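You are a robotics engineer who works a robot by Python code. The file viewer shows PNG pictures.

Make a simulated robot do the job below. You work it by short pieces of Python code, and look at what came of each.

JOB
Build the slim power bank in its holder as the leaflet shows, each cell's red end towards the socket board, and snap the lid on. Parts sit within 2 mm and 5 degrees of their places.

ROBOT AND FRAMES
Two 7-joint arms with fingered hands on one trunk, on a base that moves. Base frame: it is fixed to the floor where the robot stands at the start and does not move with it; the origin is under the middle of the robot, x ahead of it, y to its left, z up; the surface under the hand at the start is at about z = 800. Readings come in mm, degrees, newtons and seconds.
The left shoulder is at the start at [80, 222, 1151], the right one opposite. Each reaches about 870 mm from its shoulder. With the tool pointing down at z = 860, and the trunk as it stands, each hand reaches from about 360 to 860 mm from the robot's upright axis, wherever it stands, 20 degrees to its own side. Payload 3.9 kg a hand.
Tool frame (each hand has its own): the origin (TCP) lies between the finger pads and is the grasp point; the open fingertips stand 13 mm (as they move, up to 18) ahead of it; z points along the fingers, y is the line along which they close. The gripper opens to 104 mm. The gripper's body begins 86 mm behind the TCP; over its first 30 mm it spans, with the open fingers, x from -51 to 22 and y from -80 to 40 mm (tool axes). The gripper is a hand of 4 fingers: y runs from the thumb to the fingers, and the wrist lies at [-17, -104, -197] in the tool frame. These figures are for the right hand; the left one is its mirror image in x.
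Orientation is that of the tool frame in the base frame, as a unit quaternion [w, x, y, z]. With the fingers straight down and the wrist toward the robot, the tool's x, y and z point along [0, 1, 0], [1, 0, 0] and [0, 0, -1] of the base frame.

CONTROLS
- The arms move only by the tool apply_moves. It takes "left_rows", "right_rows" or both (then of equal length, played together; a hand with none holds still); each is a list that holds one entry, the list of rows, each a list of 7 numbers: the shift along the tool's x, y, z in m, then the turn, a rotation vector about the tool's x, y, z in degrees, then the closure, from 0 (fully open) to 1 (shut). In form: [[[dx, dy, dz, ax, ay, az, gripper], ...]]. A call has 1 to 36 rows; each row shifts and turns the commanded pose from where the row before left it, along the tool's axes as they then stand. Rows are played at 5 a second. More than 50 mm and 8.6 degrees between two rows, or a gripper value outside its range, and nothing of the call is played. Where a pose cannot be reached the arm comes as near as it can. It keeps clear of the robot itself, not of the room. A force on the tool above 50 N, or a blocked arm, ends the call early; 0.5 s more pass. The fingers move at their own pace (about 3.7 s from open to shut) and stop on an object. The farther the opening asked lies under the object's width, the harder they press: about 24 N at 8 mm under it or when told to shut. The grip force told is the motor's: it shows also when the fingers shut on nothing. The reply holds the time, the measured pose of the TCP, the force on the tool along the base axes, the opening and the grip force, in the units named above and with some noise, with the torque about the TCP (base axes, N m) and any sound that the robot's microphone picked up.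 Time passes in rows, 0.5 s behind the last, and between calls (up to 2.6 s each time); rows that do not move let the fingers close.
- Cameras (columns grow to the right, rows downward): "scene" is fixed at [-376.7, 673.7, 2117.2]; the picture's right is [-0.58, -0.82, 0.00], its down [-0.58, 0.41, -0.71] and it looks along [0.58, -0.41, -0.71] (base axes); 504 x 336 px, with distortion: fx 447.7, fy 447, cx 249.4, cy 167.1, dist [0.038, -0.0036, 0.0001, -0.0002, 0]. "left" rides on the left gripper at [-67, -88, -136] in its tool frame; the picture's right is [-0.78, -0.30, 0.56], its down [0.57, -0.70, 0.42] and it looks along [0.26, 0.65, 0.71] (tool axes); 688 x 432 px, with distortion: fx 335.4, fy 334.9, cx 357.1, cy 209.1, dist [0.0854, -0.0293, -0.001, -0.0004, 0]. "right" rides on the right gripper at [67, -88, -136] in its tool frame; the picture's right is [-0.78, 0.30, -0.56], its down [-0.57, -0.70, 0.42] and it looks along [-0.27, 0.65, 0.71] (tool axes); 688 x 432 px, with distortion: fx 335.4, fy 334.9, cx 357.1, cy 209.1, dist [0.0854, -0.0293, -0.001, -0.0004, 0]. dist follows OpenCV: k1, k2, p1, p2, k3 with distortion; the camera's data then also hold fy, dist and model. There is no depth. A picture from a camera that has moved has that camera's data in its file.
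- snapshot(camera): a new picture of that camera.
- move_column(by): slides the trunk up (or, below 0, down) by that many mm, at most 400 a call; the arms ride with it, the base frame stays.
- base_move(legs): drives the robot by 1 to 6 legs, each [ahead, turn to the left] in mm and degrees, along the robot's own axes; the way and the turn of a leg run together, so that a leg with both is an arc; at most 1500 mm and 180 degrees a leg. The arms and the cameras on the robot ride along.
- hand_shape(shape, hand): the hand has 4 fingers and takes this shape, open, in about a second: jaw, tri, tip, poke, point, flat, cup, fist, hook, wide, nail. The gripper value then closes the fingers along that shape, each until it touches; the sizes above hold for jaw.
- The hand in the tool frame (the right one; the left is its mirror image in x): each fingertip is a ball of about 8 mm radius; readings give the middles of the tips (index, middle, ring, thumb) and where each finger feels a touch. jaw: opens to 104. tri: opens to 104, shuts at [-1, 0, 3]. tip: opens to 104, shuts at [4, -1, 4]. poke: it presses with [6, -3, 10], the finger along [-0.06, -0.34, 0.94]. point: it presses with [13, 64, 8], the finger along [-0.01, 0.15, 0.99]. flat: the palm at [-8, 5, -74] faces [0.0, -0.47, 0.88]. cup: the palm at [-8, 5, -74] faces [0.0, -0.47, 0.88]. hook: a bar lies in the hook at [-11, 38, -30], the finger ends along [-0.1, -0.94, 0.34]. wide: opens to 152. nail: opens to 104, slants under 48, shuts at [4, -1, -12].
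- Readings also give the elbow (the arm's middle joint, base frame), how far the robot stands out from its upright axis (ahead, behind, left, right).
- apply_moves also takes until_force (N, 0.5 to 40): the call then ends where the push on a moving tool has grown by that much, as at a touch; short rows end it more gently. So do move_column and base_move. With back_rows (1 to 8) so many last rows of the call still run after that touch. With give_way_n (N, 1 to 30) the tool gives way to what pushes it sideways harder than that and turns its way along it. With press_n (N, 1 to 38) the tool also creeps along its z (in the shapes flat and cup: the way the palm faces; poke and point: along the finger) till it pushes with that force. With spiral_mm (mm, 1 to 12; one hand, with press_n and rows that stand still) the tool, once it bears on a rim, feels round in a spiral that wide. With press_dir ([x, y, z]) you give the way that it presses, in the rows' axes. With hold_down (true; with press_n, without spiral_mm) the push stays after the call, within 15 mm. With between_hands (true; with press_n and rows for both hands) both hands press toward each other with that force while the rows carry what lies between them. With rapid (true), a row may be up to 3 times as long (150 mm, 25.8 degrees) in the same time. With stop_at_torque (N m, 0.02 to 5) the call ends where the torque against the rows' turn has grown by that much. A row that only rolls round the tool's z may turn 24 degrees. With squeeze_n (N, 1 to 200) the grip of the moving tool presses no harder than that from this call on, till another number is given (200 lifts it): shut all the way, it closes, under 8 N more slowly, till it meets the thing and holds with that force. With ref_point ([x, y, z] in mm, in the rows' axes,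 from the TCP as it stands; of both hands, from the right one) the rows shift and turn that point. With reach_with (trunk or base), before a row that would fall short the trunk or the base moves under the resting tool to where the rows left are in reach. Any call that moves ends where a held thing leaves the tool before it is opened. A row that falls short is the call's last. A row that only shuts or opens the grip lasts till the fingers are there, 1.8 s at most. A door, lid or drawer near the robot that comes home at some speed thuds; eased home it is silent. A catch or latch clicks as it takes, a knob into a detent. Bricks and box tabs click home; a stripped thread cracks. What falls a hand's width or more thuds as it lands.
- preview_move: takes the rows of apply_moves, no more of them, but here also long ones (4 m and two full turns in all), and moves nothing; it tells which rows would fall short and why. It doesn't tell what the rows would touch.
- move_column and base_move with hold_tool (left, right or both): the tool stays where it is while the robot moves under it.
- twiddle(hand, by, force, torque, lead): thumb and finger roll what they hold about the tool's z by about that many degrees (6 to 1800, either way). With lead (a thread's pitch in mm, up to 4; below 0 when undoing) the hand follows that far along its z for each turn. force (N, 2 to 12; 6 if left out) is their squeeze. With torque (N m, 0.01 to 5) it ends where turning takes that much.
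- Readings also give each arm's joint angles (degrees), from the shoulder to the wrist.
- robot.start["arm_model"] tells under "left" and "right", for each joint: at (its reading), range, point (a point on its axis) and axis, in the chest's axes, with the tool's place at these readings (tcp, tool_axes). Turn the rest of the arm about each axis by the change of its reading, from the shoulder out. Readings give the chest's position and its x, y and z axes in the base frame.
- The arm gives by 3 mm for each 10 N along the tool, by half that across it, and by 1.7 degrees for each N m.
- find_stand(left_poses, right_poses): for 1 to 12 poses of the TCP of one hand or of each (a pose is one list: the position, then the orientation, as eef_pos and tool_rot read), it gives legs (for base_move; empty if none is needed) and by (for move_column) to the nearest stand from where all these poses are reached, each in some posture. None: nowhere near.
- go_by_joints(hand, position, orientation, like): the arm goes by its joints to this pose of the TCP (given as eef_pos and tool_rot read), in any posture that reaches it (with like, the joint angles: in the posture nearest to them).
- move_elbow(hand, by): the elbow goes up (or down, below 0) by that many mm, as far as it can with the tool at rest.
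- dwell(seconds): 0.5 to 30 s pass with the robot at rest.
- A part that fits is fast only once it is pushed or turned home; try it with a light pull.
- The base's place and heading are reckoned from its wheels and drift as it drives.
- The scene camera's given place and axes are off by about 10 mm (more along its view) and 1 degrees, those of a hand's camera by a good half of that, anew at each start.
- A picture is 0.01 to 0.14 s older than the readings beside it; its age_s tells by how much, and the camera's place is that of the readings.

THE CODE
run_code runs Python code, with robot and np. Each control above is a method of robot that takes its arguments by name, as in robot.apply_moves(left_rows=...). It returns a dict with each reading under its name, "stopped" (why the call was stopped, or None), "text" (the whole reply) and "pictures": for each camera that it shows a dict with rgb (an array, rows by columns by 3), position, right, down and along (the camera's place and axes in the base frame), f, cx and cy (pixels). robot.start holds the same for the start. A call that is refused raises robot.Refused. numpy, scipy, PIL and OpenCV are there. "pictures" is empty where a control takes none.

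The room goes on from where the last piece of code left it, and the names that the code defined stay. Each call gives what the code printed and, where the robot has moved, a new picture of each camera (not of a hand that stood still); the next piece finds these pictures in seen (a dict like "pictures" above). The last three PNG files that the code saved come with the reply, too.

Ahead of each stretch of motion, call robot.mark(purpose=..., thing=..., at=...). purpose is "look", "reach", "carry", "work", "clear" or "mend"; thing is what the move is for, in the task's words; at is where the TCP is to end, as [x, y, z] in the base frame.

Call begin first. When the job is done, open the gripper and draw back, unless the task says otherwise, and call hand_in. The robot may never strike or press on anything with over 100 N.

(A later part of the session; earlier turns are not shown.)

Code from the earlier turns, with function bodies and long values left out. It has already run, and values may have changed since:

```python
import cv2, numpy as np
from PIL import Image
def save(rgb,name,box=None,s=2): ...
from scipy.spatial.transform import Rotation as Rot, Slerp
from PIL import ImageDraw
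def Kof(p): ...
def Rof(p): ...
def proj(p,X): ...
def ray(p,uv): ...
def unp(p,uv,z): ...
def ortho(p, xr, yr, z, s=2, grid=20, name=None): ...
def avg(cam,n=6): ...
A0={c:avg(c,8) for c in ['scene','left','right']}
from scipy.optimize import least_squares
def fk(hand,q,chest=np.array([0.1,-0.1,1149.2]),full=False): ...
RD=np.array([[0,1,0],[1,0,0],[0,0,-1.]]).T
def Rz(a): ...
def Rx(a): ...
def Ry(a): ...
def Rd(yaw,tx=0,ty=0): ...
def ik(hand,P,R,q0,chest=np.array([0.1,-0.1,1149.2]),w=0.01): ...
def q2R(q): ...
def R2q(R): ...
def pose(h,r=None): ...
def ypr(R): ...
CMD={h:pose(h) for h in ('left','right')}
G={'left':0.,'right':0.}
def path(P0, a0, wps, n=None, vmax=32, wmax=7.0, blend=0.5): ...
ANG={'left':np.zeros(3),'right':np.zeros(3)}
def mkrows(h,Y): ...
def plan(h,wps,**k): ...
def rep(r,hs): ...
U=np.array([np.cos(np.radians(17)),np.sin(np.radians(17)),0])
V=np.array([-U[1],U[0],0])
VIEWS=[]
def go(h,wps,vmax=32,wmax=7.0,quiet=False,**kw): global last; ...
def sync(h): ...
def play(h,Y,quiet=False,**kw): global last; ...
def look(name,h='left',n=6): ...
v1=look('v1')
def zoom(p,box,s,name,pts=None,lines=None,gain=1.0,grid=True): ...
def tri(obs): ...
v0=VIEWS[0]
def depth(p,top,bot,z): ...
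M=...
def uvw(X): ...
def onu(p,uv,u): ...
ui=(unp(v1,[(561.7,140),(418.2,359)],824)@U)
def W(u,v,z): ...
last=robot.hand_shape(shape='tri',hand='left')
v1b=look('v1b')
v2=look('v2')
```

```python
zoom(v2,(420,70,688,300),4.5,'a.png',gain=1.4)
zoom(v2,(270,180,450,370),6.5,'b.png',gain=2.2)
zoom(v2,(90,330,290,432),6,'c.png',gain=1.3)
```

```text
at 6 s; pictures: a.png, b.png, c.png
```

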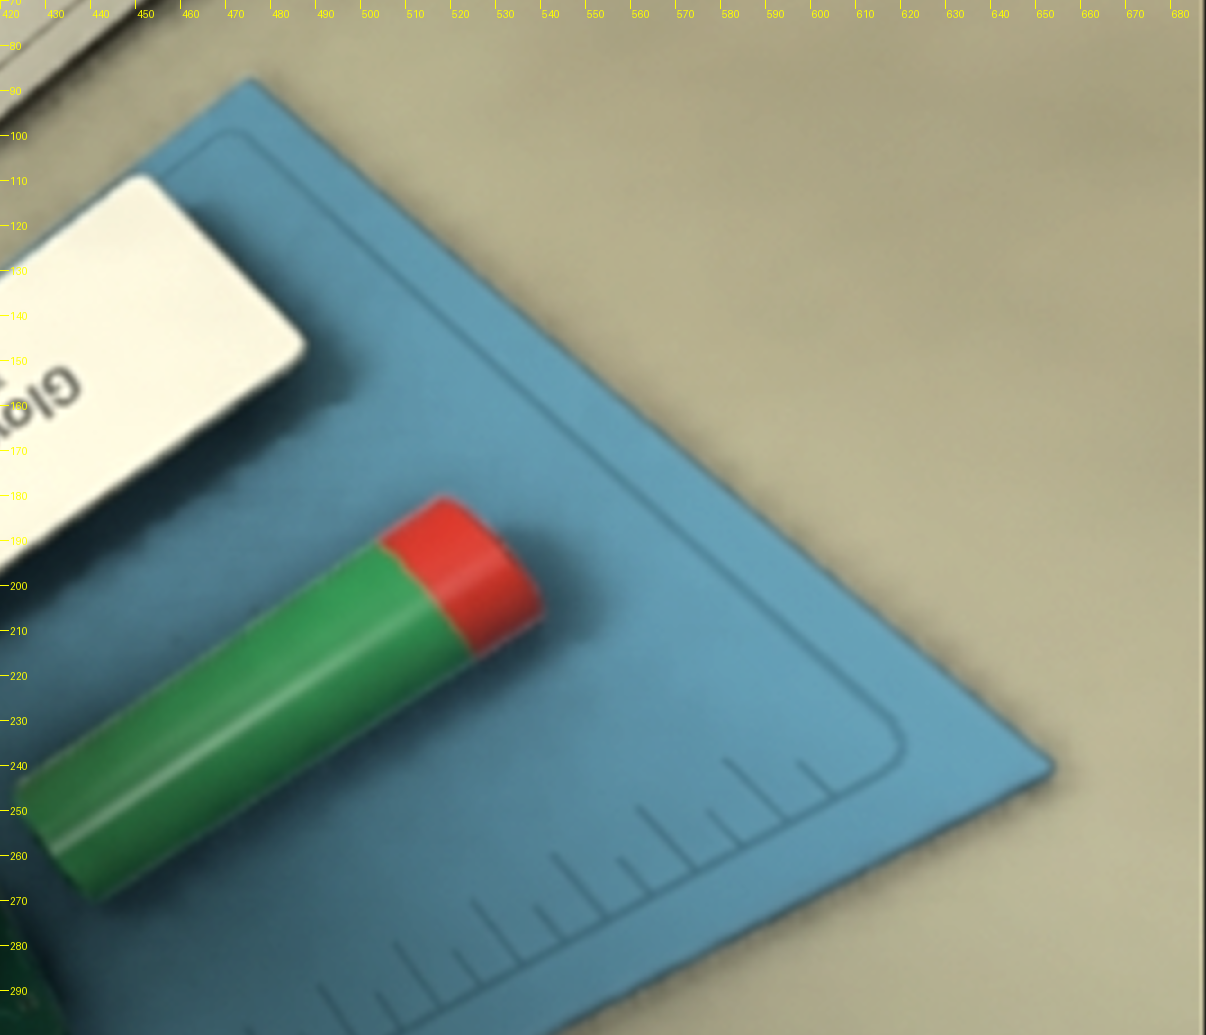

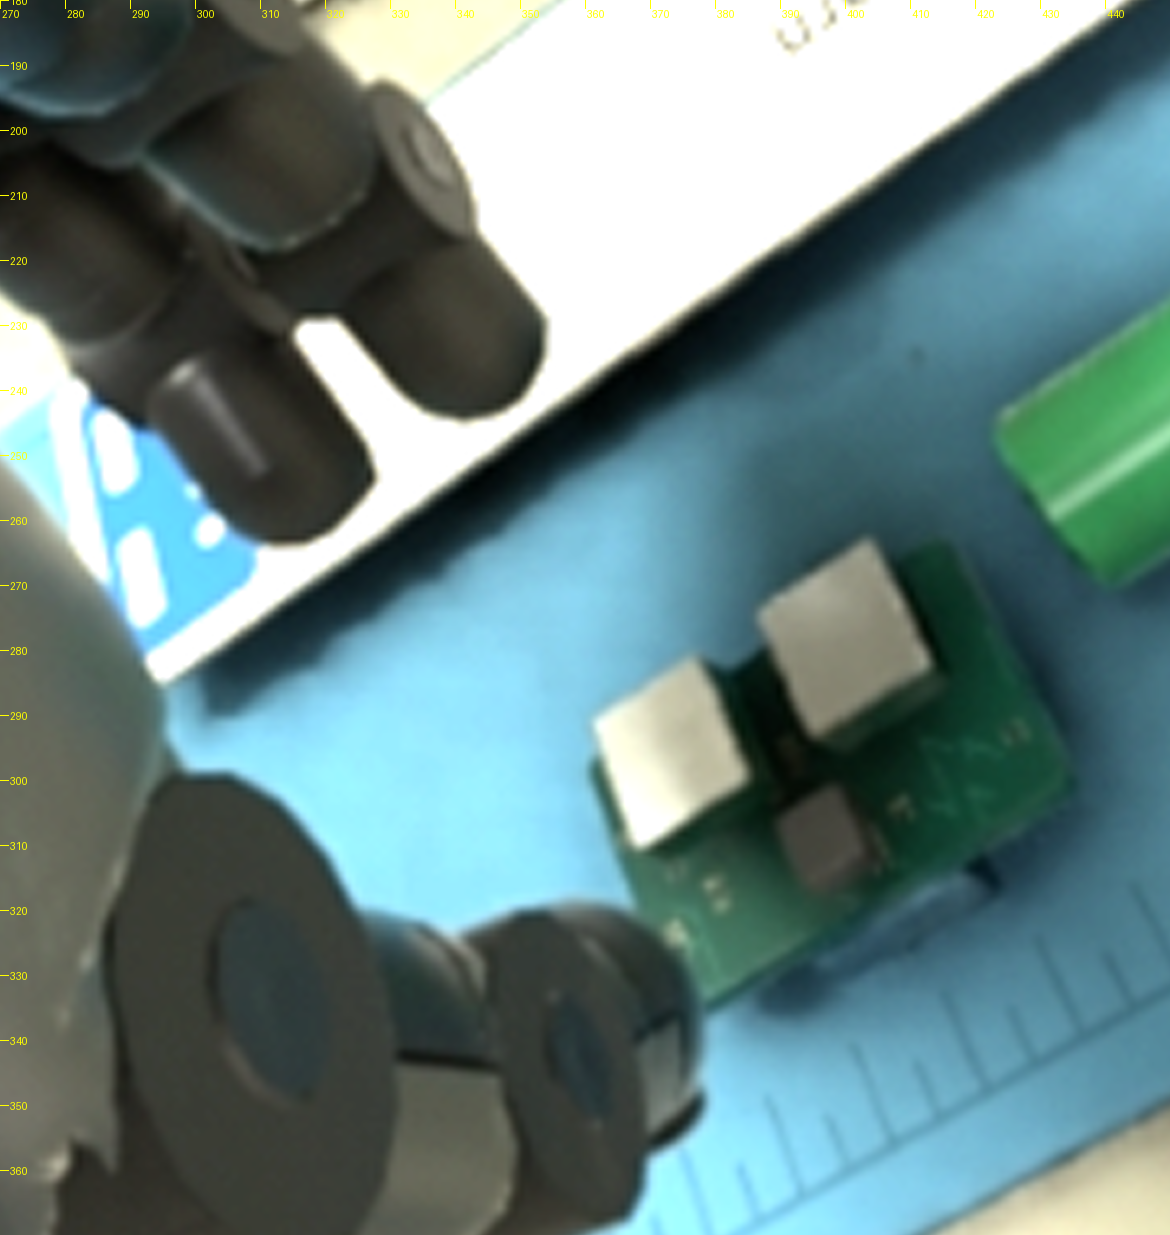

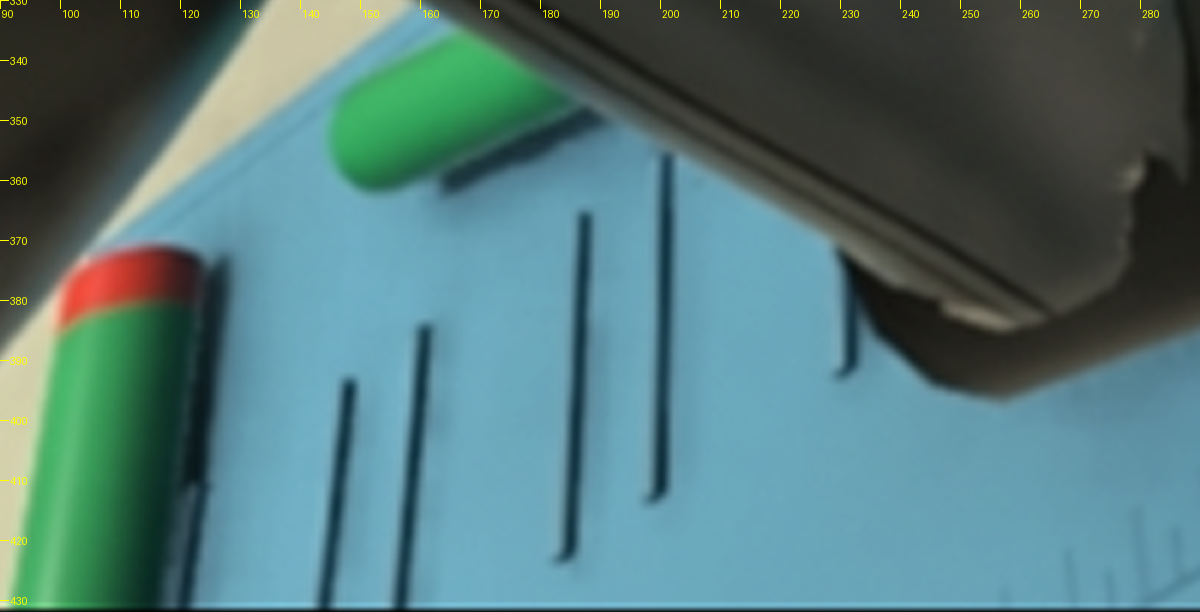

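```python
OBS={}
for k,(a,b) in M.items(): OBS[k]={'start':a,'v1':b}
def add(k,**o): OBS.setdefault(k,{}).update(o)
add('dot4',v2=(302.2,261.7)); add('bar1',v2=(287.7,249.4)); add('bar2',v2=(291.6,268.8)); add('speck2',v2=(206,360.5))
add('speck3',v1=(461.7,84.5),v2=(411,234.6))
add('matc1',v1=(451.5,7.3),v2=(475.8,86.6))
add('sA1',v1=(453.2,113.8),v2=(361,291)); add('sA2',v1=(466.2,116),v2=(367.8,311)); add('sA3',v1=(474.2,103.2),v2=(385.7,299.6)); add('sA4',v1=(461,101.4),v2=(377.2,280.6))
add('sB1',v1=(466,94),v2=(386.3,274.4)); add('sB2',v1=(479.3,95.6),v2=(395.7,293.8)); add('sB3',v1=(487.3,83.6),v2=(413.6,282)); add('sB4',v1=(473.6,82.3),v2=(404,262.5))
add('chip',v1=(485.2,102.8),v2=(396,307.2)); add('smd1',v1=(473,123.4),v2=(374,323.7)); add('smd2',v1=(475,117.7),v2=(380.3,317.2)); add('smd3',v1=(498.4,86.3),v2=(426,292.7)); add('smd4',v1=(490,99),v2=(408.7,304))
TIP=[('v1b',0,(330.8,193.2)),('v1b',1,(303.5,214)),('v2',0,(341,231.5)),('v2',1,(314,250.8)),('v2',3,(360,337.5)),('v1b',3,(380,415))]
VN={p['name']:p for p in VIEWS}
NOMp=np.array([-67,-88.4,-136.]); NOMR=Rof(dict(right=[-0.775,-0.297,0.558],down=[0.573,-0.701,0.424],along=[0.264,0.648,0.714]))
def camof(p,he,mode,d=np.zeros(6)):
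    if mode=='cam': Rc=Rof(p); Rt=Rc.T@NOMR; Pt=p['position']-Rt@NOMp
    elif mode=='tool': Pt,Rt=p['tool']
    else: Pt,Rt=p['cmd']
    Pt=Pt+d[:3]; Rt=cv2.Rodrigues(np.radians(d[3:]))[0]@Rt
    Rc=cv2.Rodrigues(np.radians(he[3:6]))[0]@NOMR@Rt.T
    q=dict(p); q['position']=Pt+Rt@(NOMp+he[:3]); q['right'],q['down'],q['along']=Rc; q['T']=(Pt,Rt)
    if len(he)>6: q['f']=p['f']*(1+he[6]/100); q['fy']=p['fy']*(1+he[6]/100); q['cx']=p['cx']+he[7]; q['cy']=p['cy']+he[8]
    return q
PLANES={'mat':['speck','speck2','speck3','matc1'],'lid':['dot1','dot2','dot3','dot4','bar1','bar2']}
def BA(mode,sp=0.3,sr=0.08,stip=2.0,verbose=True,he0=None):
    VN={p['name']:p for p in VIEWS}
    keys=[k for k in OBS if len(OBS[k])>=2]; vs=sorted({v for k in keys for v in OBS[k]})
    he0=np.zeros(9) if he0 is None else he0
    X0=[tri([(camof(VN[v],he0,mode),uv) for v,uv in OBS[k].items()])[0] for k in keys]
    x0=np.r_[he0,np.zeros(6*len(vs)),np.ravel(X0)]
    idx={v:[i for i,k in enumerate(keys) if v in OBS[k]] for v in vs}
    uvs={v:np.array([OBS[keys[i]][v] for i in idx[v]]) for v in vs}
    def f(x):
        he=x[:9]; D=x[9:9+6*len(vs)].reshape(-1,6); X=x[9+6*len(vs):].reshape(-1,3); r=[]
        for j,v in enumerate(vs): r.append(((proj(camof(VN[v],he,mode,D[j]),X[idx[v]])-uvs[v])/0.35).ravel())
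        for v,i,uv in TIP:
            c=camof(VN[v],he,mode); r.append((proj(c,c['T'][0]+c['T'][1]@VN[v]['tips'][i])[0]-uv)/(stip*(2.5 if i==3 else 1)))
        for pl in PLANES.values():
            z=X[[keys.index(k) for k in pl if k in keys],2]; r.append((z-z.mean())/0.15)
        r+= [he/np.array([4,4,4,.5,.5,.5,.3,1,1]),(D/np.array([sp]*3+[sr]*3)).ravel()]
        return np.concatenate(r)
    s=least_squares(f,x0,loss='soft_l1',f_scale=2); x=s.x
    cov=np.linalg.pinv(s.jac.T@s.jac); sd=np.sqrt(np.diag(cov))
    he=x[:9]; D=dict(zip(vs,x[9:9+6*len(vs)].reshape(-1,6))); X=dict(zip(keys,x[9+6*len(vs):].reshape(-1,3)))
    if verbose:
        print(mode,'cost',round(s.cost,1),'he',he.round(2),'sd',sd[:9].round(2))
        for v in vs: print('  ',v,D[v].round(2),'rms',np.sqrt(np.mean((proj(camof(VN[v],he,mode,D[v]),[X[keys[i]] for i in idx[v]])-uvs[v])**2)).round(2),len(idx[v]))
        print('  tipres',[(proj(c,c['T'][0]+c['T'][1]@VN[v]['tips'][i])[0]-uv).round(1).tolist() for v,i,uv in TIP for c in [camof(VN[v],he,mode)]])
    return he,D,X
for mode in ('cam','tool','cmd'):
    he,D,X=BA(mode)
    for k in ['speck','speck3','dot4','sA1','sA2','sB3','sB4','chip','smd1','smd3']: print('    ',k,uvw(X[k])[0],end='')
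    print()
```

```text
cam cost 16.8 he [-4.62  1.39  5.67 -0.35 -0.08 -0.27  0.07 -1.04  0.26] sd [1.09 1.42 1.53 0.21 0.15 0.11 0.29 1.05 0.95]
   start [ 0.07  0.12  0.01  0.03 -0.02  0.02] rms 0.08 13
   v1 [-0.05 -0.2  -0.13 -0.    0.06 -0.11] rms 0.19 28
   v2 [-0.01  0.07  0.13 -0.   -0.04  0.08] rms 0.13 19
  tipres [[0.3, -0.9], [-0.7, -0.2], [1.7, 1.6], [-0.3, 0.1], [-1.5, -1.1], [1.9, 1.7]]
     speck [581.  -93.5 802. ]     speck3 [ 536.4 -269.6  802.1]     dot4 [ 563.8 -188.5  814.7]     sA1 [ 512.  -228.3  818.4]     sA2 [ 498.3 -228.2  818.9]     sB3 [ 498.3 -261.   818.6]     sB4 [ 512.  -261.1  818.5]     chip [ 491.9 -244.6  816.4]     smd1 [ 492.5 -226.2  812.8]     smd3 [ 491.3 -263.3  813.6]
tool cost 14.4 he [-6.56 -1.14  2.54 -0.32 -0.17 -0.19 -0.14 -0.55 -0.03] sd [1.09 1.49 1.52 0.21 0.14 0.11 0.29 0.95 0.94]
   start [-0.01 -0.06 -0.09  0.01  0.02  0.  ] rms 0.1 13
   v1 [-0.1   0.1   0.08  0.01  0.   -0.03] rms 0.18 28
   v2 [ 0.11 -0.03  0.02 -0.01 -0.03  0.02] rms 0.13 19
  tipres [[0.0, 0.1], [-0.4, 0.2], [1.0, 1.7], [-0.3, -0.2], [-2.9, -4.0], [-0.7, -4.5]]
     speck [579.2 -93.9 804. ]     speck3 [ 534.7 -271.1  804. ]     dot4 [ 561.9 -189.4  816.9]     sA1 [ 510.1 -229.5  820.6]     sA2 [ 496.2 -229.4  821. ]     sB3 [ 496.4 -262.5  820.7]     sB4 [ 510.1 -262.6  820.6]     chip [ 489.8 -246.   818.5]     smd1 [ 490.4 -227.5  814.9]     smd3 [ 489.3 -264.9  815.6]
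cmd cost 17.8 he [-7.17 -1.7   1.09 -0.21 -0.22 -0.07 -0.12 -0.94  0.16] sd [1.11 1.52 1.54 0.21 0.15 0.11 0.29 1.03 0.95]
   start [ 0.07 -0.12 -0.08 -0.01 -0.01  0.02] rms 0.12 13
   v1 [-0.28  0.13 -0.06 -0.    0.06  0.01] rms 0.19 28
   v2 [ 0.19 -0.    0.15  0.04 -0.04 -0.04] rms 0.14 19
  tipres [[-0.2, 0.7], [-0.5, 0.5], [0.7, 2.1], [-0.4, -0.1], [-3.5, -4.5], [-1.7, -6.0]]
     speck [577.6 -94.5 806.9]     speck3 [ 534.  -271.2  806.9]     dot4 [ 560.8 -189.7  819.6]     sA1 [ 509.5 -229.6  823.3]     sA2 [ 495.7 -229.5  823.7]     sB3 [ 496.  -262.7  823.3]     sB4 [ 509.7 -262.7  823.3]     chip [ 489.4 -246.1  821.2]     smd1 [ 489.8 -227.6  817.6]     smd3 [ 488.9 -265.   818.3]
at 6 s; pictures: none, as the robot has not moved
```

```python
MODE='cam'
HE,DD,XX=BA(MODE,verbose=False)
def C(p): return camof(p,HE,MODE,DD.get(p['name'],np.zeros(6)))
c1,c2=C(v1),C(v2)
print('tool',uvw(c2['T'][0]),uvw(v2['tool'][0]),ypr(c2['T'][1]))
zm=XX['speck3'][2]; zb=np.mean([XX['smd%d'%i][2] for i in (1,2,3,4)]); print(zm,zb)
print('rest v1',uvw(unp(c1,[(490,122.7),(501,107)],zm)),'v2',uvw(unp(c2,[(397,330.5),(423,317.5)],zm)))
print('board v1',uvw(unp(c1,[(452.5,122),(479.3,127.5),(506,85.8)],zb)),'v2',uvw(unp(c2,[(360,297.5),(379,333),(435,298.5),(416,262.3),(384,282)],zb)))
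print({k:uvw(XX[k])[0].tolist() for k in XX if k[0]=='s'})
def orthoUV(p,ur,vr,z,s=8,grid=10,name=None,gain=1.,lines=None):
    us=np.arange(ur[1],ur[0],-1/s); vs=np.arange(vr[1],vr[0],-1/s)
    Vv,Uu=np.meshgrid(vs,us); X=Uu.reshape(-1,1)*U+Vv.reshape(-1,1)*V+[0,0,z]
    uv=proj(p,X).astype(np.float32).reshape(Uu.shape+(2,))
    im=cv2.remap(np.clip(p['rgb']*float(gain),0,255).astype(np.uint8),uv[...,0],uv[...,1],cv2.INTER_CUBIC)
    im=Image.fromarray(im); d=ImageDraw.Draw(im,'RGBA')
    if grid:
        for x in range(int(np.ceil(ur[0]/grid)*grid),int(ur[1]),grid):
            r=(ur[1]-x)*s; d.line([(0,r),(im.width,r)],fill=(255,255,0,45)); d.text((2,r-10),str(x),fill=(255,255,0,255))
        for y in range(int(np.ceil(vr[0]/grid)*grid),int(vr[1]),grid):
            c=(vr[1]-y)*s; d.line([(c,0),(c,im.height)],fill=(255,255,0,45)); d.text((c+2,2),str(y),fill=(255,255,0,255))
    if name: im.save(name)
    return im
orthoUV(c2,(470,530),(-285,-210),zb,14,5,'a.png',2.2)
orthoUV(c1,(470,530),(-285,-210),zb,14,5,'b.png',1.6)
```

```text
tool [[ 498.8 -237.9  860.1]] [[ 499.  -237.7  860.3]] [16.78107988 -0.38943046  0.04984121]
802.0687282124785 813.0380193684405
rest v1 [[ 485.9 -236.1  802.1]
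 [ 485.4 -252.3  802.1]] v2 [[ 486.4 -233.9  802.1]
 [ 484.9 -251.9  802.1]]
board v1 [[ 511.5 -223.5  813. ]
 [ 484.7 -223.6  813. ]
 [ 485.5 -264.9  813. ]] v2 [[ 512.  -223.4  813. ]
 [ 486.1 -227.3  813. ]
 [ 486.1 -266.2  813. ]
 [ 510.8 -266.3  813. ]
 [ 511.7 -242.5  813. ]]
{'speck': [581.0, -93.5, 802.0], 'speck2': [550.4, -64.8, 802.1], 'speck3': [536.4, -269.6, 802.1], 'sA1': [512.0, -228.3, 818.4], 'sA2': [498.3, -228.2, 818.9], 'sA3': [498.5, -241.2, 818.5], 'sA4': [511.8, -240.9, 818.7], 'sB1': [511.3, -248.3, 819.5], 'sB2': [497.9, -248.5, 819.1], 'sB3': [498.3, -261.0, 818.6], 'sB4': [512.0, -261.1, 818.5], 'smd1': [492.5, -226.2, 812.8], 'smd2': [493.8, -231.6, 813.0], 'smd3': [491.3, -263.3, 813.6], 'smd4': [491.5, -251.0, 812.8]}
at 6 s; pictures: a.png, b.png
```

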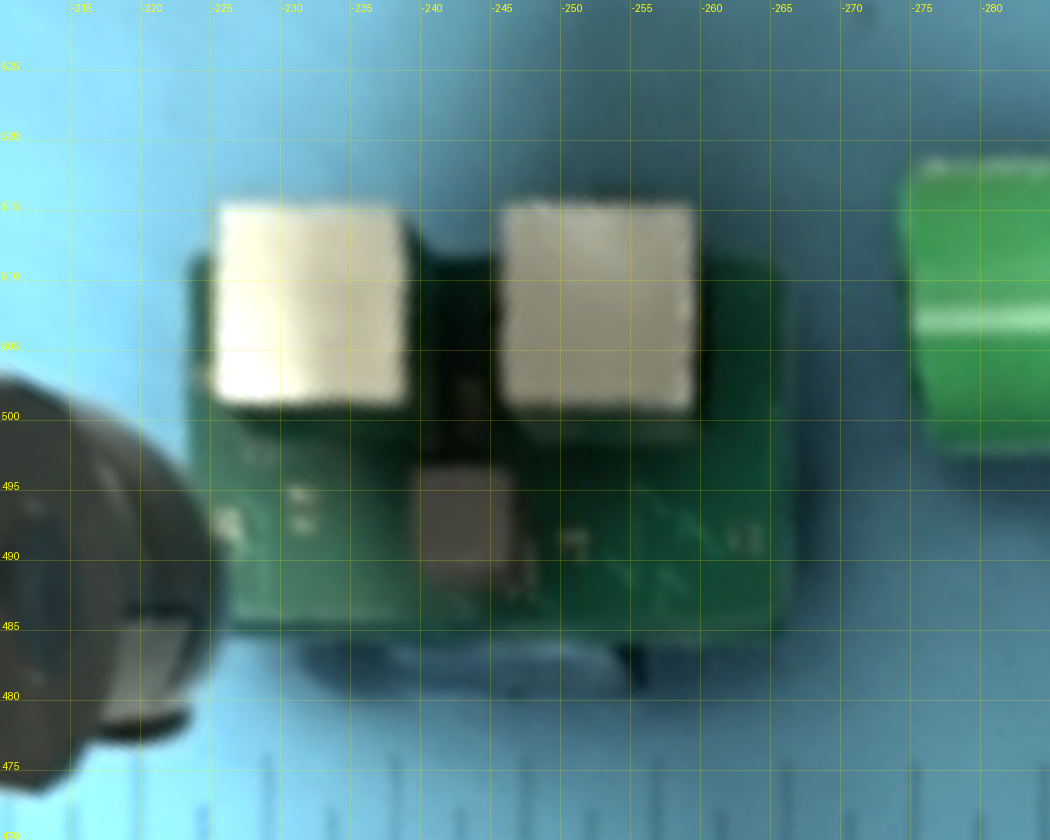

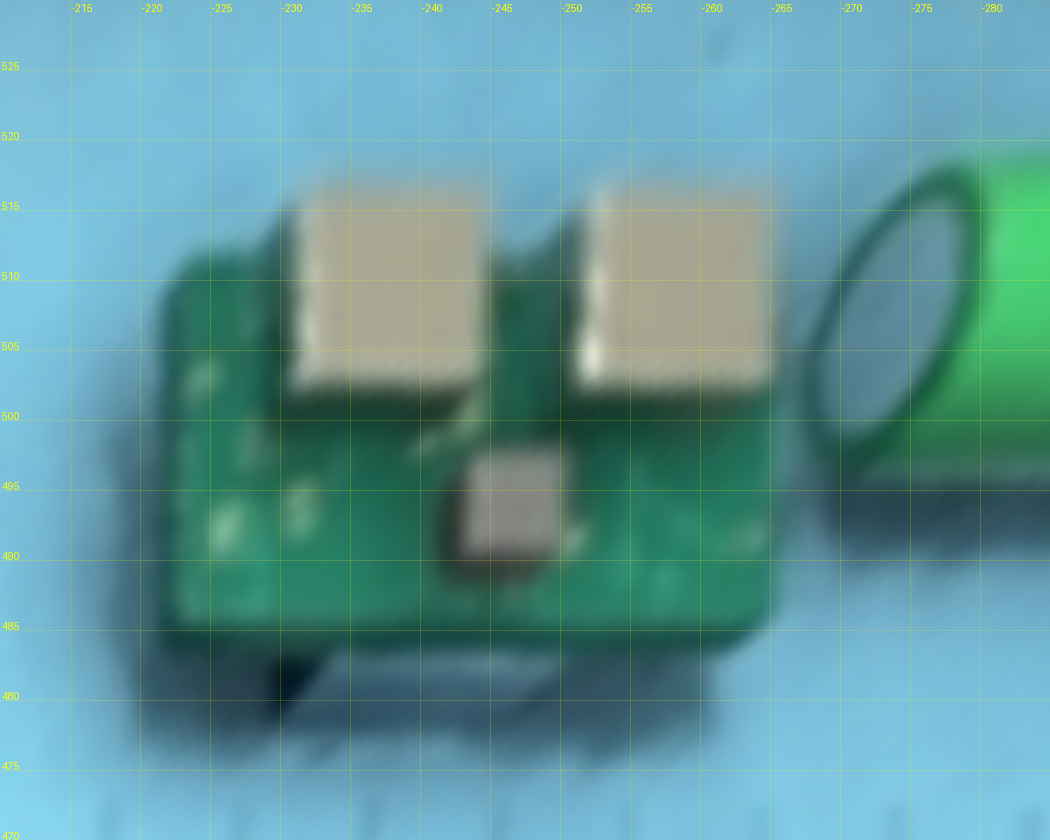

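```python
def angs(R,ref):
    a=Rot.from_matrix(RD.T@R).as_euler('ZXY',degrees=True); a[0]=-a[0]; a[0]+=360*np.round((ref-a[0])/360); return a
def err(h='left'):
    P,R=pose(h); return CMD[h][0]-P, ANG[h]-angs(R,ANG[h][0])
def st(h='left'):
    P,R=pose(h); print('  uvz',uvw(P)[0],'ang',angs(R,ANG[h][0]).round(2),'cmd',uvw(CMD[h][0])[0],ANG[h].round(2),'G',G[h])
st(); eP,eA=err(); print(eP,eA)
r=go('left',[(W(498.2,-245.2,845)+eP,np.array([17,-5,0])+eA,0.60,2),(W(498.2,-245.2,823)+eP,np.array([17,-7,0])+eA,0.61,2)]); st()
v3=look('v3')
def line(h,P1,a1=None,g1=None,n=4):
    P0=CMD[h][0]; a0=ANG[h]; a1=a0 if a1 is None else np.array(a1,float); g1=G[h] if g1 is None else g1
    t=np.linspace(0,1,n+1)[1:,None]; return np.r_[P0,a0,G[h]]*(1-t)+np.r_[P1,a1,g1]*t
eP,eA=err()
r=play('left',line('left',CMD['left'][0]-[0,0,10],n=8),until_force=2.0); st(); print(r['text'])
v4=look('v4')
zoom(v4,(270,180,450,370),6,'a.png',gain=2.0)
```

```text
uvz [ 499.  -237.7  860.3] ang [16.83 -0.41  0.02] cmd [ 499.5 -237.   862. ] [17.  0.  0.] G 0.5800000000000001
[0.26631962 0.79543935 1.7       ] [ 0.16691737  0.41263209 -0.02085541]
t 7.5 stopped None
left [549.  -88.4 825.6] ypr [17.1  -7.    0.18] F [-0.7, 0.2, -0.5] T [-0.01, -0.03, -0.01] w 41.0 gf 0.2 
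  tips [[-9.5, 28.1, 4.4], [11.6, 28.9, 4.0], [30.2, -7.1, -54.4], [-0.2, -30.5, 3.4]] q [50.2, 11.4, -70.5, 90.8, 6.7, -98.2, 95.6] elb [309.0, 220.2, 969.8]
{"left joints allow a turn about the tool's z of": [190.0, -40.0]}
  uvz [ 499.2 -245.   825.6] ang [17.1  -7.    0.18] cmd [ 498.7 -244.5  824.7] [17.17 -6.59 -0.02] G 0.6100000000000001
t 9.2 stopped stopped in row 6 (left hand): the force on the tool changed by as much as was asked; the commanded pose now lies on the row's line, as far along as the tool got
left [548.  -87.2 819.4] ypr [17.11 -6.72 -0.03] F [0.6, -0.4, 0.1] T [0.02, 0.03, 0.0] w 41.0 gf 0.0 
  tips [[-9.5, 28.1, 4.4], [11.6, 28.9, 4.0], [30.2, -7.1, -54.4], [-0.3, -29.6, 3.0]] q [49.8, 11.5, -70.7, 90.5, 6.5, -97.6, 95.7] elb [311.8, 218.3, 971.1]
{'left_touch': [None, None, None, [-4.3, -33.2, 12.5]], "left joints allow a turn about the tool's z of": [190.0, -40.0], 'stopped in row 6 (left hand)': "the force on the tool changed by as much as was asked; the commanded pose now lies on the row's line, as far along as the tool got"}
  uvz [ 498.6 -243.6  819.4] ang [17.11 -6.72 -0.03] cmd [ 498.7 -244.5  814.7] [17.17 -6.59 -0.02] G 0.6100000000000001
t: 9.2
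left_eef_pos: [548.0, -87.2, 819.4]
left_tool_rot: [0.035, 0.593, 0.803, 0.047]
left_wrist_force: [0.6, -0.4, 0.1]
left_ft_torque: [0.02, 0.03, 0.0]
left_width: 41.0
left_gripper_force: 0.0
left_shape: tri
left_fingertips: [[-9.5, 28.1, 4.4], [11.6, 28.9, 4.0], [30.2, -7.1, -54.4], [-0.3, -29.6, 3.0]]
left_touch: [-, -, -, [-4.3, -33.2, 12.5]]
left_joint angles: [49.8, 11.5, -70.7, 90.5, 6.5, -97.6, 95.7]
left_elbow: [311.8, 218.3, 971.1]
right_eef_pos: [567.6, -210.1, 1092.7]
right_tool_rot: [0.0, 0.707, 0.707, -0.001]
right_wrist_force: [0.0, 1.5, 0.6]
right_ft_torque: [0.0, -0.02, -0.03]
right_width: 103.8
right_gripper_force: 0.0
right_shape: jaw
right_fingertips: [[12.0, 58.9, 2.8], [-10.9, 59.6, 4.2], [-34.9, 58.5, -0.7], [0.3, -60.7, 0.8]]
right_joint angles: [43.9, 35.9, -9.5, 119.8, 36.8, -115.1, 37.2]
right_elbow: [298.2, -359.2, 1011.6]
left joints allow a turn about the tool's z of: [190.0, -40.0]
trunk travel left (down, up): [-602.0, 338.0]
robot x, y, heading: [2.3, 1.3, 0.1]
stands out: [646.0, 235.0, 298.0, 433.0]
chest position: [-0.8, -0.5, 1148.6]
chest axes: [[1.0, 0.0, -0.0001], [0.0, 1.0, 0.0001], [0.0001, -0.0001, 1.0]]
stopped in row 6 (left hand): the force on the tool changed by as much as was asked; the commanded pose now lies on the row's line, as far along as the tool got
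at 9 s; pictures: scene, left, a.png
```

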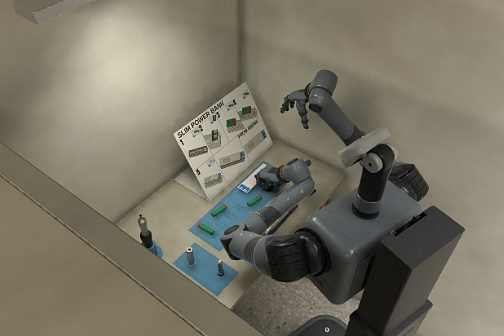

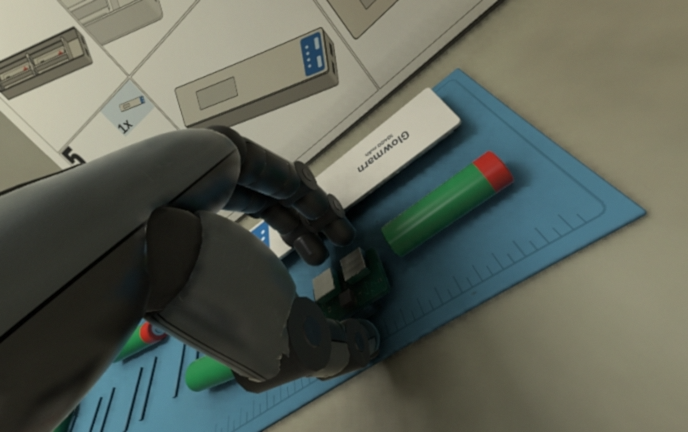

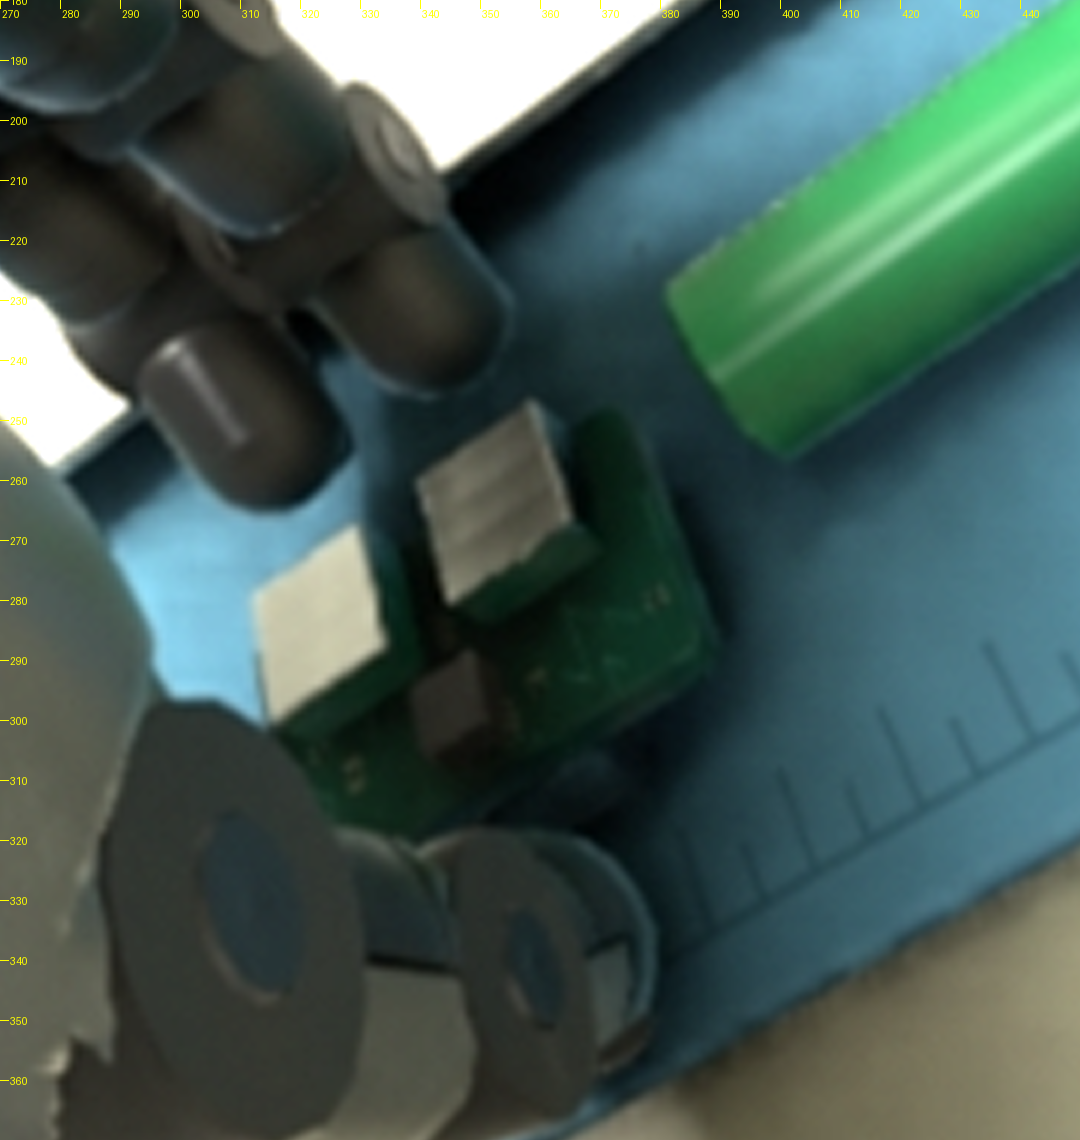

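```python
for k,uv in dict(sA1=(312,278.8),sA2=(314.8,301.3),sA3=(334.8,287.8),sA4=(329.6,267.2),sB1=(339.2,260),sB2=(345.2,281),sB3=(365.8,266.5),sB4=(358.7,246.3),chip=(346,297),smd2=(329,309),smd3=(379.3,279.7),smd4=(359.4,292.5),speck3=(376.7,221)).items(): add(k,v4=uv)
def patch(c,X,h,res,e1=U,e2=V):
    g=np.arange(-h,h+1e-6,res); A,B=np.meshgrid(g,g,indexing='ij')
    uv=proj(c,X+A.reshape(-1,1)*e1+B.reshape(-1,1)*e2).astype(np.float32).reshape(A.shape+(2,))
    if uv.min()<1 or uv[...,0].max()>686 or uv[...,1].max()>430: return None
    gr=c['rgb'].astype(np.float32).mean(2)
    return cv2.remap(gr,uv[...,0],uv[...,1],cv2.INTER_CUBIC)
def hp(a,s): return a-cv2.GaussianBlur(a,(0,0),s)
def match(cr,uvr,z,cn,h=6,sr=3,res=0.25):
    X=unp(cr,[uvr],z)[0]; a=patch(cr,X,h+sr,res); b=patch(cn,X,h+sr,res)
    if a is None or b is None: return None,0,None
    m=int(round(sr/res)); a=hp(np.log(a.clip(0)+8),2/res)[m:-m,m:-m]; b=hp(np.log(b.clip(0)+8),2/res)
    cc=cv2.matchTemplate(b,a,cv2.TM_CCOEFF_NORMED); i,j=np.unravel_index(cc.argmax(),cc.shape)
    if min(i,j)==0 or max(i,j)>=2*m: return None,0,None
    di=(cc[i-1,j]-cc[i+1,j])/(2*(cc[i-1,j]-2*cc[i,j]+cc[i+1,j])); dj=(cc[i,j-1]-cc[i,j+1])/(2*(cc[i,j-1]-2*cc[i,j]+cc[i,j+1]))
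    d=np.array([i+di-m,j+dj-m])*res
    return proj(cn,X+d[0]*U+d[1]*V)[0],cc[i,j],d
AUTO={}
def newauto(k,view,uv,z,plane=None,h=6):
    AUTO[k]=[view,uv,z,h]; add(k,**{view:uv})
    if plane and k not in PLANES.setdefault(plane,[]): PLANES[plane].append(k)
def automatch(names,thr=0.8,sr=3,keys=None):
    VN={p['name']:p for p in VIEWS}
    for n in names:
        out=[]
        for k,(v,uv,z,h) in AUTO.items():
            if v==n or (keys and k not in keys): continue
            z=XX[k][2] if k in XX else z
            o,c,d=match(C(VN[v]),uv,z,C(VN[n]),h=h,sr=sr)
            if c>thr: add(k,**{n:tuple(o)}); out.append('%s %.2f %s'%(k,c,d.round(1)))
        print(n,out)
newauto('matc2','v2',(645,239),802,'mat',10); newauto('matc1b','v2',(474,92),802,'mat',7); newauto('tickend','v2',(600,243),802,'mat',10)
newauto('G','v2',(432,158),814.7,'lid',7); newauto('arn','v2',(398,183),814.7,'lid',7); newauto('sp4','v2',(511,303),802,'mat',8)
newauto('lidc','v2',(484,146),814.7,None,4)
automatch(['v1','v3','v4'])
for mode in ('tool','cam'):
    he,D,X=BA(mode)
    for k in ['speck','speck3','dot4','sA1','sA2','sB3','sB4','chip','smd1','smd3']: print('    ',k,uvw(X[k])[0],end='')
    print()
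    print([ (p['name'],(p['tool'][1].T@(p['position']-p['tool'][0])).round(1)) for p in VIEWS])
```

```text
v1 ['sp4 0.84 [-0.4  0.2]', 'lidc 0.94 [ 0.8 -0.5]']
v3 ['matc1b 0.91 [-1.3  1.5]', 'tickend 0.93 [-0.4  1.2]', 'G 0.97 [-0.9  1. ]', 'arn 0.97 [-1.   0.7]', 'sp4 0.94 [-0.5  0.6]', 'lidc 0.99 [-1.   1.3]']
v4 ['matc1b 0.87 [-1.1  0.7]', 'tickend 0.92 [-0.9  0.3]', 'G 0.98 [-0.8  0.3]', 'arn 0.96 [-0.8  0.2]', 'sp4 0.92 [-0.9  0.1]', 'lidc 0.98 [-1.   0.4]']
tool cost 31.9 he [-6.74 -0.75  2.22 -0.2  -0.23 -0.16 -0.13 -0.51 -0.25] sd [1.03 1.34 1.48 0.19 0.12 0.1  0.28 0.91 0.93]
   start [-0.02 -0.05 -0.13  0.02  0.02 -0.01] rms 0.11 13
   v1 [-0.08  0.1   0.13  0.01 -0.01 -0.04] rms 0.18 30
   v2 [-0.11  0.36  0.02  0.02 -0.03 -0.01] rms 0.18 25
   v3 [-0.36 -0.06 -0.55  0.01  0.05  0.02] rms 0.11 6
   v4 [ 1.   -0.34  0.5  -0.05 -0.05  0.03] rms 0.14 19
  tipres [[-0.0, 0.0], [-0.5, 0.1], [1.0, 1.7], [-0.3, -0.3], [-2.9, -3.9], [-0.7, -4.3]]
     speck [578.7 -93.6 803.9]     speck3 [ 534.5 -270.7  804. ]     dot4 [ 561.5 -189.1  817. ]     sA1 [ 509.9 -229.2  820.8]     sA2 [ 495.8 -229.1  821.3]     sB3 [ 496.2 -262.2  820.8]     sB4 [ 509.8 -262.2  821. ]     chip [ 489.5 -245.7  818.4]     smd1 [ 490.1 -227.2  815.1]     smd3 [ 489.  -264.5  815.7]
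[('start', array([ -68.8,  -90.8, -134.2])), ('v1', array([ -66.9,  -89.2, -136.6])), ('v1b', array([ -66.6,  -89.2, -136.7])), ('v2', array([ -67.2,  -88.6, -135.8])), ('v3', array([ -66.3,  -88.9, -133.9])), ('v4', array([ -68.3,  -88.7, -135.9]))]
cam cost 30.7 he [-4.62  2.15  5.26 -0.16 -0.17 -0.24  0.14 -1.36  0.12] sd [1.04 1.29 1.5  0.2  0.12 0.1  0.28 1.08 0.92]
   start [ 0.05  0.15 -0.05  0.06 -0.01  0.01] rms 0.1 13
   v1 [-0.08 -0.16 -0.12 -0.01  0.05 -0.11] rms 0.19 30
   v2 [-0.21  0.32 -0.1   0.03 -0.02  0.1 ] rms 0.19 25
   v3 [-0.06 -0.65  0.35 -0.03 -0.04 -0.02] rms 0.13 6
   v4 [ 0.31  0.17 -0.03 -0.02  0.01 -0.  ] rms 0.15 19
  tipres [[0.1, -1.0], [-1.0, -0.4], [1.6, 1.6], [-0.5, 0.2], [-1.4, -0.7], [2.2, 2.4]]
     speck [580.6 -93.2 801.4]     speck3 [ 536.4 -269.3  801.4]     dot4 [ 563.5 -188.2  814.1]     sA1 [ 512.1 -228.   818.1]     sA2 [ 498.1 -227.8  818.6]     sB3 [ 498.4 -260.8  818.1]     sB4 [ 511.9 -260.7  818.3]     chip [ 491.8 -244.4  815.7]     smd1 [ 492.4 -225.9  812.5]     smd3 [ 491.3 -263.1  813. ]
[('start', array([ -68.8,  -90.8, -134.2])), ('v1', array([ -66.9,  -89.2, -136.6])), ('v1b', array([ -66.6,  -89.2, -136.7])), ('v2', array([ -67.2,  -88.6, -135.8])), ('v3', array([ -66.3,  -88.9, -133.9])), ('v4', array([ -68.3,  -88.7, -135.9]))]
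at 9 s; pictures: none, as the robot has not moved
```

```python
for mode in ('tool','cam'):
    he,D,X=BA(mode,sp=1.0,sr=0.1)
    c=camof(v4,he,mode,D['v4']); Pt,Rt=c['T']
    ctr=np.mean([X[k] for k in ['sA1','sA2','sA3','sA4','sB1','sB2','sB3','sB4']],0)-6*U
    print('board centre/socket top rel TCP',uvw(ctr-Pt),'mat',X['speck3'][2]-Pt[2],'sock width',np.linalg.norm(X['sA1']-X['sB4']))
    print('tips rel',uvw(v4['tips']@Rt.T))
```

```text
tool cost 22.4 he [-6.02  0.15  3.07 -0.17 -0.26 -0.09 -0.06 -0.49 -0.02] sd [1.28 1.55 1.81 0.24 0.16 0.18 0.29 0.97 0.94]
   start [-0.21 -0.04 -0.77  0.03  0.02 -0.01] rms 0.1 13
   v1 [-0.34  0.37  0.36  0.02  0.   -0.06] rms 0.18 30
   v2 [-0.04  0.32  0.28  0.02 -0.03 -0.02] rms 0.18 25
   v3 [-0.31 -0.17 -0.62 -0.02  0.02  0.04] rms 0.08 6
   v4 [ 0.99 -0.48  0.72 -0.04 -0.04  0.04] rms 0.14 19
  tipres [[0.2, -0.3], [-0.5, -0.2], [1.3, 1.6], [-0.3, -0.2], [-2.5, -3.0], [0.0, -2.4]]
board centre/socket top rel TCP [[-1.7 -0.9  0.4]] mat -16.776679887157 sock width 32.901634078384355
tips rel [[ 28.4  -9.4  -1.1]
 [ 29.1  11.7  -0.6]
 [-13.5  30.2  53.1]
 [-29.   -0.4  -6.5]]
cam cost 23.6 he [-5.48  0.98  3.91 -0.13 -0.22 -0.1   0.03 -0.79  0.15] sd [1.27 1.52 1.8  0.24 0.16 0.17 0.29 1.03 0.94]
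   start [ 0.02  0.78 -0.51  0.05  0.01  0.  ] rms 0.09 13
   v1 [-0.11 -0.51 -0.48  0.01  0.03 -0.1 ] rms 0.18 30
   v2 [-0.23  0.33  0.02  0.02 -0.06  0.12] rms 0.18 25
   v3 [-0.13 -0.77  0.89 -0.01  0.   -0.01] rms 0.06 6
   v4 [ 0.47  0.16  0.13 -0.04  0.   -0.01] rms 0.14 19
  tipres [[0.3, -0.6], [-0.6, -0.3], [1.5, 1.6], [-0.2, -0.1], [-2.0, -2.1], [0.8, -0.6]]
board centre/socket top rel TCP [[-1.  -0.5 -0.1]] mat -17.13009145411968 sock width 32.807730914328964
tips rel [[ 28.5  -9.4  -1. ]
 [ 29.1  11.7  -0.5]
 [-13.6  30.1  53.2]
 [-29.   -0.4  -6.5]]
at 9 s; pictures: none, as the robot has not moved
```

```python
HE,DD,XX=BA('cam',sp=0.8,sr=0.1,verbose=False)
def syncz(h='left'):
    P,R=CMD[h]; P=P.copy(); P[2]=pose(h)[0][2]; CMD[h]=(P,R)
syncz()
P1=CMD['left'][0]+W(-1.4,-1.0,0.6)
Y=np.r_[line('left',P1,g1=0.66,n=2),np.tile(np.r_[P1,ANG['left'],1.0],(2,1))]
r=play('left',Y,squeeze_n=6); st()
v5=look('v5')
zoom(v5,(270,180,450,370),6,'a.png',gain=2.0)
```

```text
t 11.3 stopped None
left [547.7 -90.5 819.9] ypr [17.11 -6.72 -0.03] F [-1.1, 0.5, 1.0] T [0.01, -0.01, 0.03] w 24.8 gf 5.5 
  tips [[-8.0, 19.7, 4.1], [10.9, 19.4, 3.3], [30.3, -7.2, -60.6], [0.0, -19.8, 2.6]] q [49.9, 11.2, -70.8, 90.4, 6.4, -97.8, 95.8] elb [308.6, 218.6, 972.8]
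{'left_mean force': [-0.53, 0.51, 0.51], 'left_touch': [[-8.3, 13.1, 3.2], [11.4, 12.5, 2.2], None, [-0.2, -14.1, 5.0]], 'right_mean force': [0.29, 0.12, -0.28], "left joints allow a turn about the tool's z of": [190.0, -40.0]}
  uvz [ 497.3 -246.7  819.9] ang [17.11 -6.72 -0.03] cmd [ 497.3 -245.5  820. ] [17.17 -6.59 -0.02] G 1.0
at 11 s; pictures: scene, left, a.png
```

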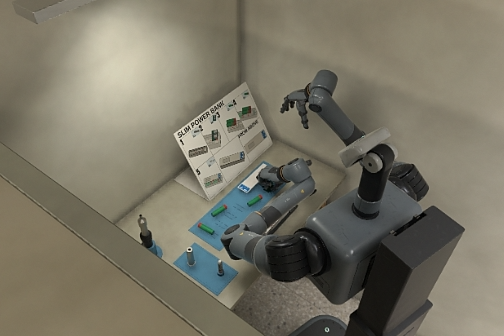

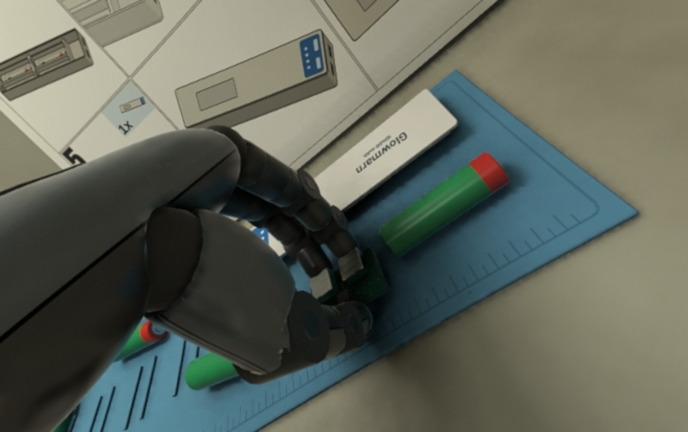

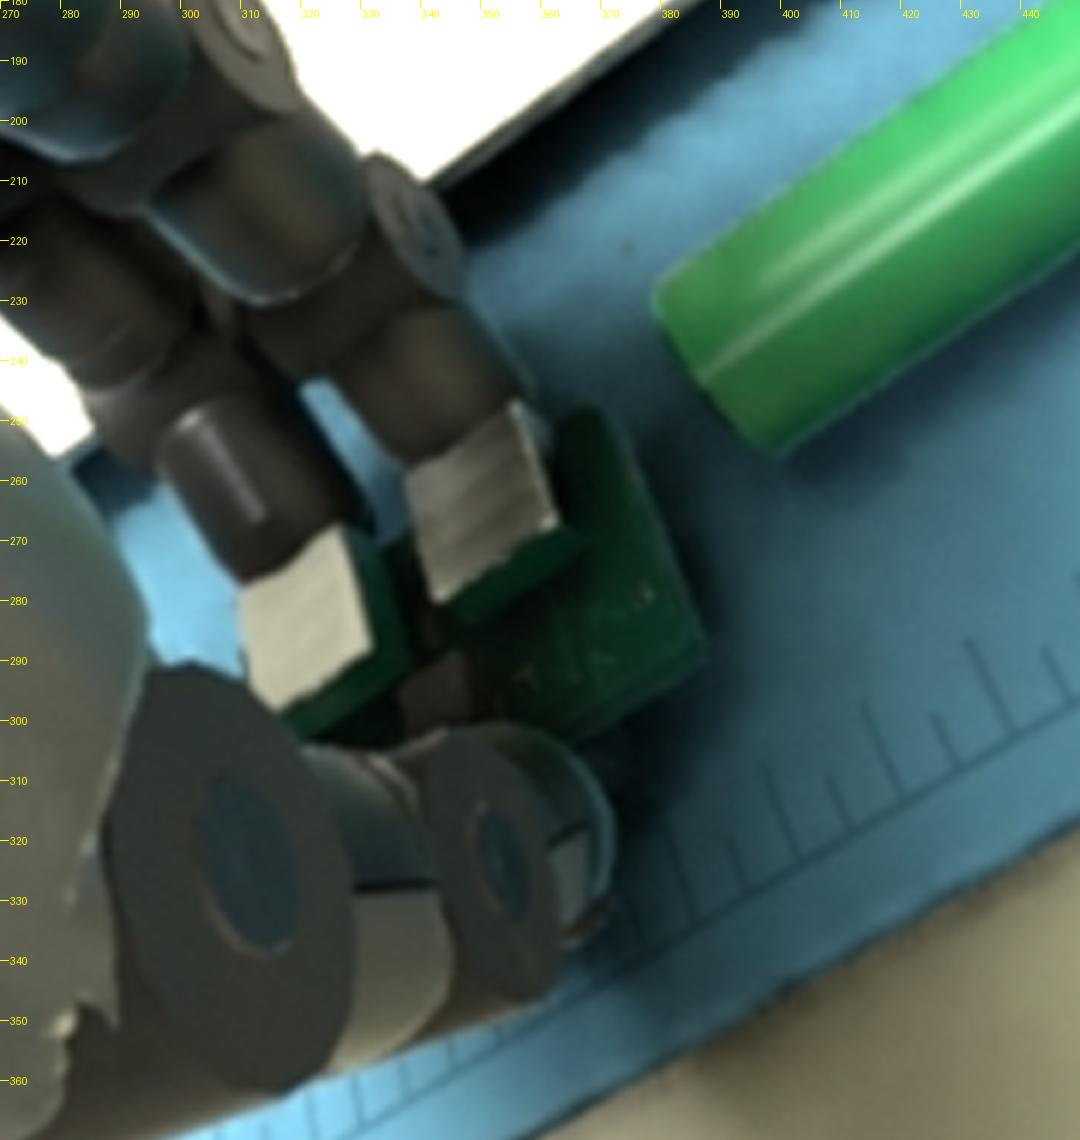

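```python
c1=C(v1); zl=XX['dot4'][2]
print('lid',uvw(unp(c1,[(357.3,148.5),(388.3,162),(487,12),(447.5,14.2)],zl)))
for z in (818,821,824,827):
    print(z,'outer',uvw(unp(c1,[(559,135.3),(654.5,153.5),(481.5,425),(413,360.5)],z)).tolist())
```

```text
lid [[ 596.4 -169.7  815.1]
 [ 547.4 -168.2  815.1]
 [ 548.8 -341.2  815.1]
 [ 595.6 -341.3  815.1]]
818 outer [[423.0, -227.8, 818.0], [371.7, -227.5, 818.0], [373.0, -45.3, 818.0], [423.6, -45.4, 818.0]]
821 outer [[421.7, -226.0, 821.0], [371.1, -225.7, 821.0], [372.4, -45.9, 821.0], [422.3, -46.0, 821.0]]
824 outer [[420.4, -224.2, 824.0], [370.5, -223.9, 824.0], [371.8, -46.6, 824.0], [421.0, -46.7, 824.0]]
827 outer [[419.2, -222.4, 827.0], [369.9, -222.2, 827.0], [371.1, -47.2, 827.0], [419.7, -47.3, 827.0]]
at 11 s; pictures: none, as the robot has not moved
```

```python
robot.mark(purpose='carry',thing='socket board',at=[float(x) for x in W(395,-206.5,836).round(0)])
P0_=CMD['left'][0]
r=go('left',[(P0_+[0,0,32],ANG['left'],1,3),(W(440,-222,872),(-35,-6.7,0),1),(W(395,-206.5,866),(-73,-6.7,0),1)],wmax=7.5); st()
v6=look('v6')
zoom(v6,(240,160,520,432),4.4,'a.png',gain=1.6)
```

```text
t 13.9 stopped stopped in row 11 (left hand): the held thing left the tool; the commanded pose is now the measured one
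left [492.7 -84.9 869.1] ypr [-2.947e+01 -6.790e+00  2.000e-02] F [-0.4, -0.3, -0.6] T [0.04, 0.01, -0.03] w 8.3 gf 0.2 
  tips [[-7.5, 10.0, 4.7], [10.8, 10.7, 3.6], [30.9, -5.8, -54.3], [0.1, -13.5, 2.8]] q [48.3, 33.5, -69.3, 118.7, 18.5, -73.2, 62.6] elb [306.2, 329.7, 997.1]
{"left joints allow a turn about the tool's z of": [180.0, -60.0], 'stopped in row 11 (left hand)': 'the held thing left the tool; the commanded pose is now the measured one'}
  uvz [ 446.3 -225.2  869.1] ang [-2.947e+01 -6.790e+00  2.000e-02] cmd [ 395.  -206.5  866. ] [-73.   -6.7   0. ] G 1.0
at 14 s; pictures: scene, left, a.png
```

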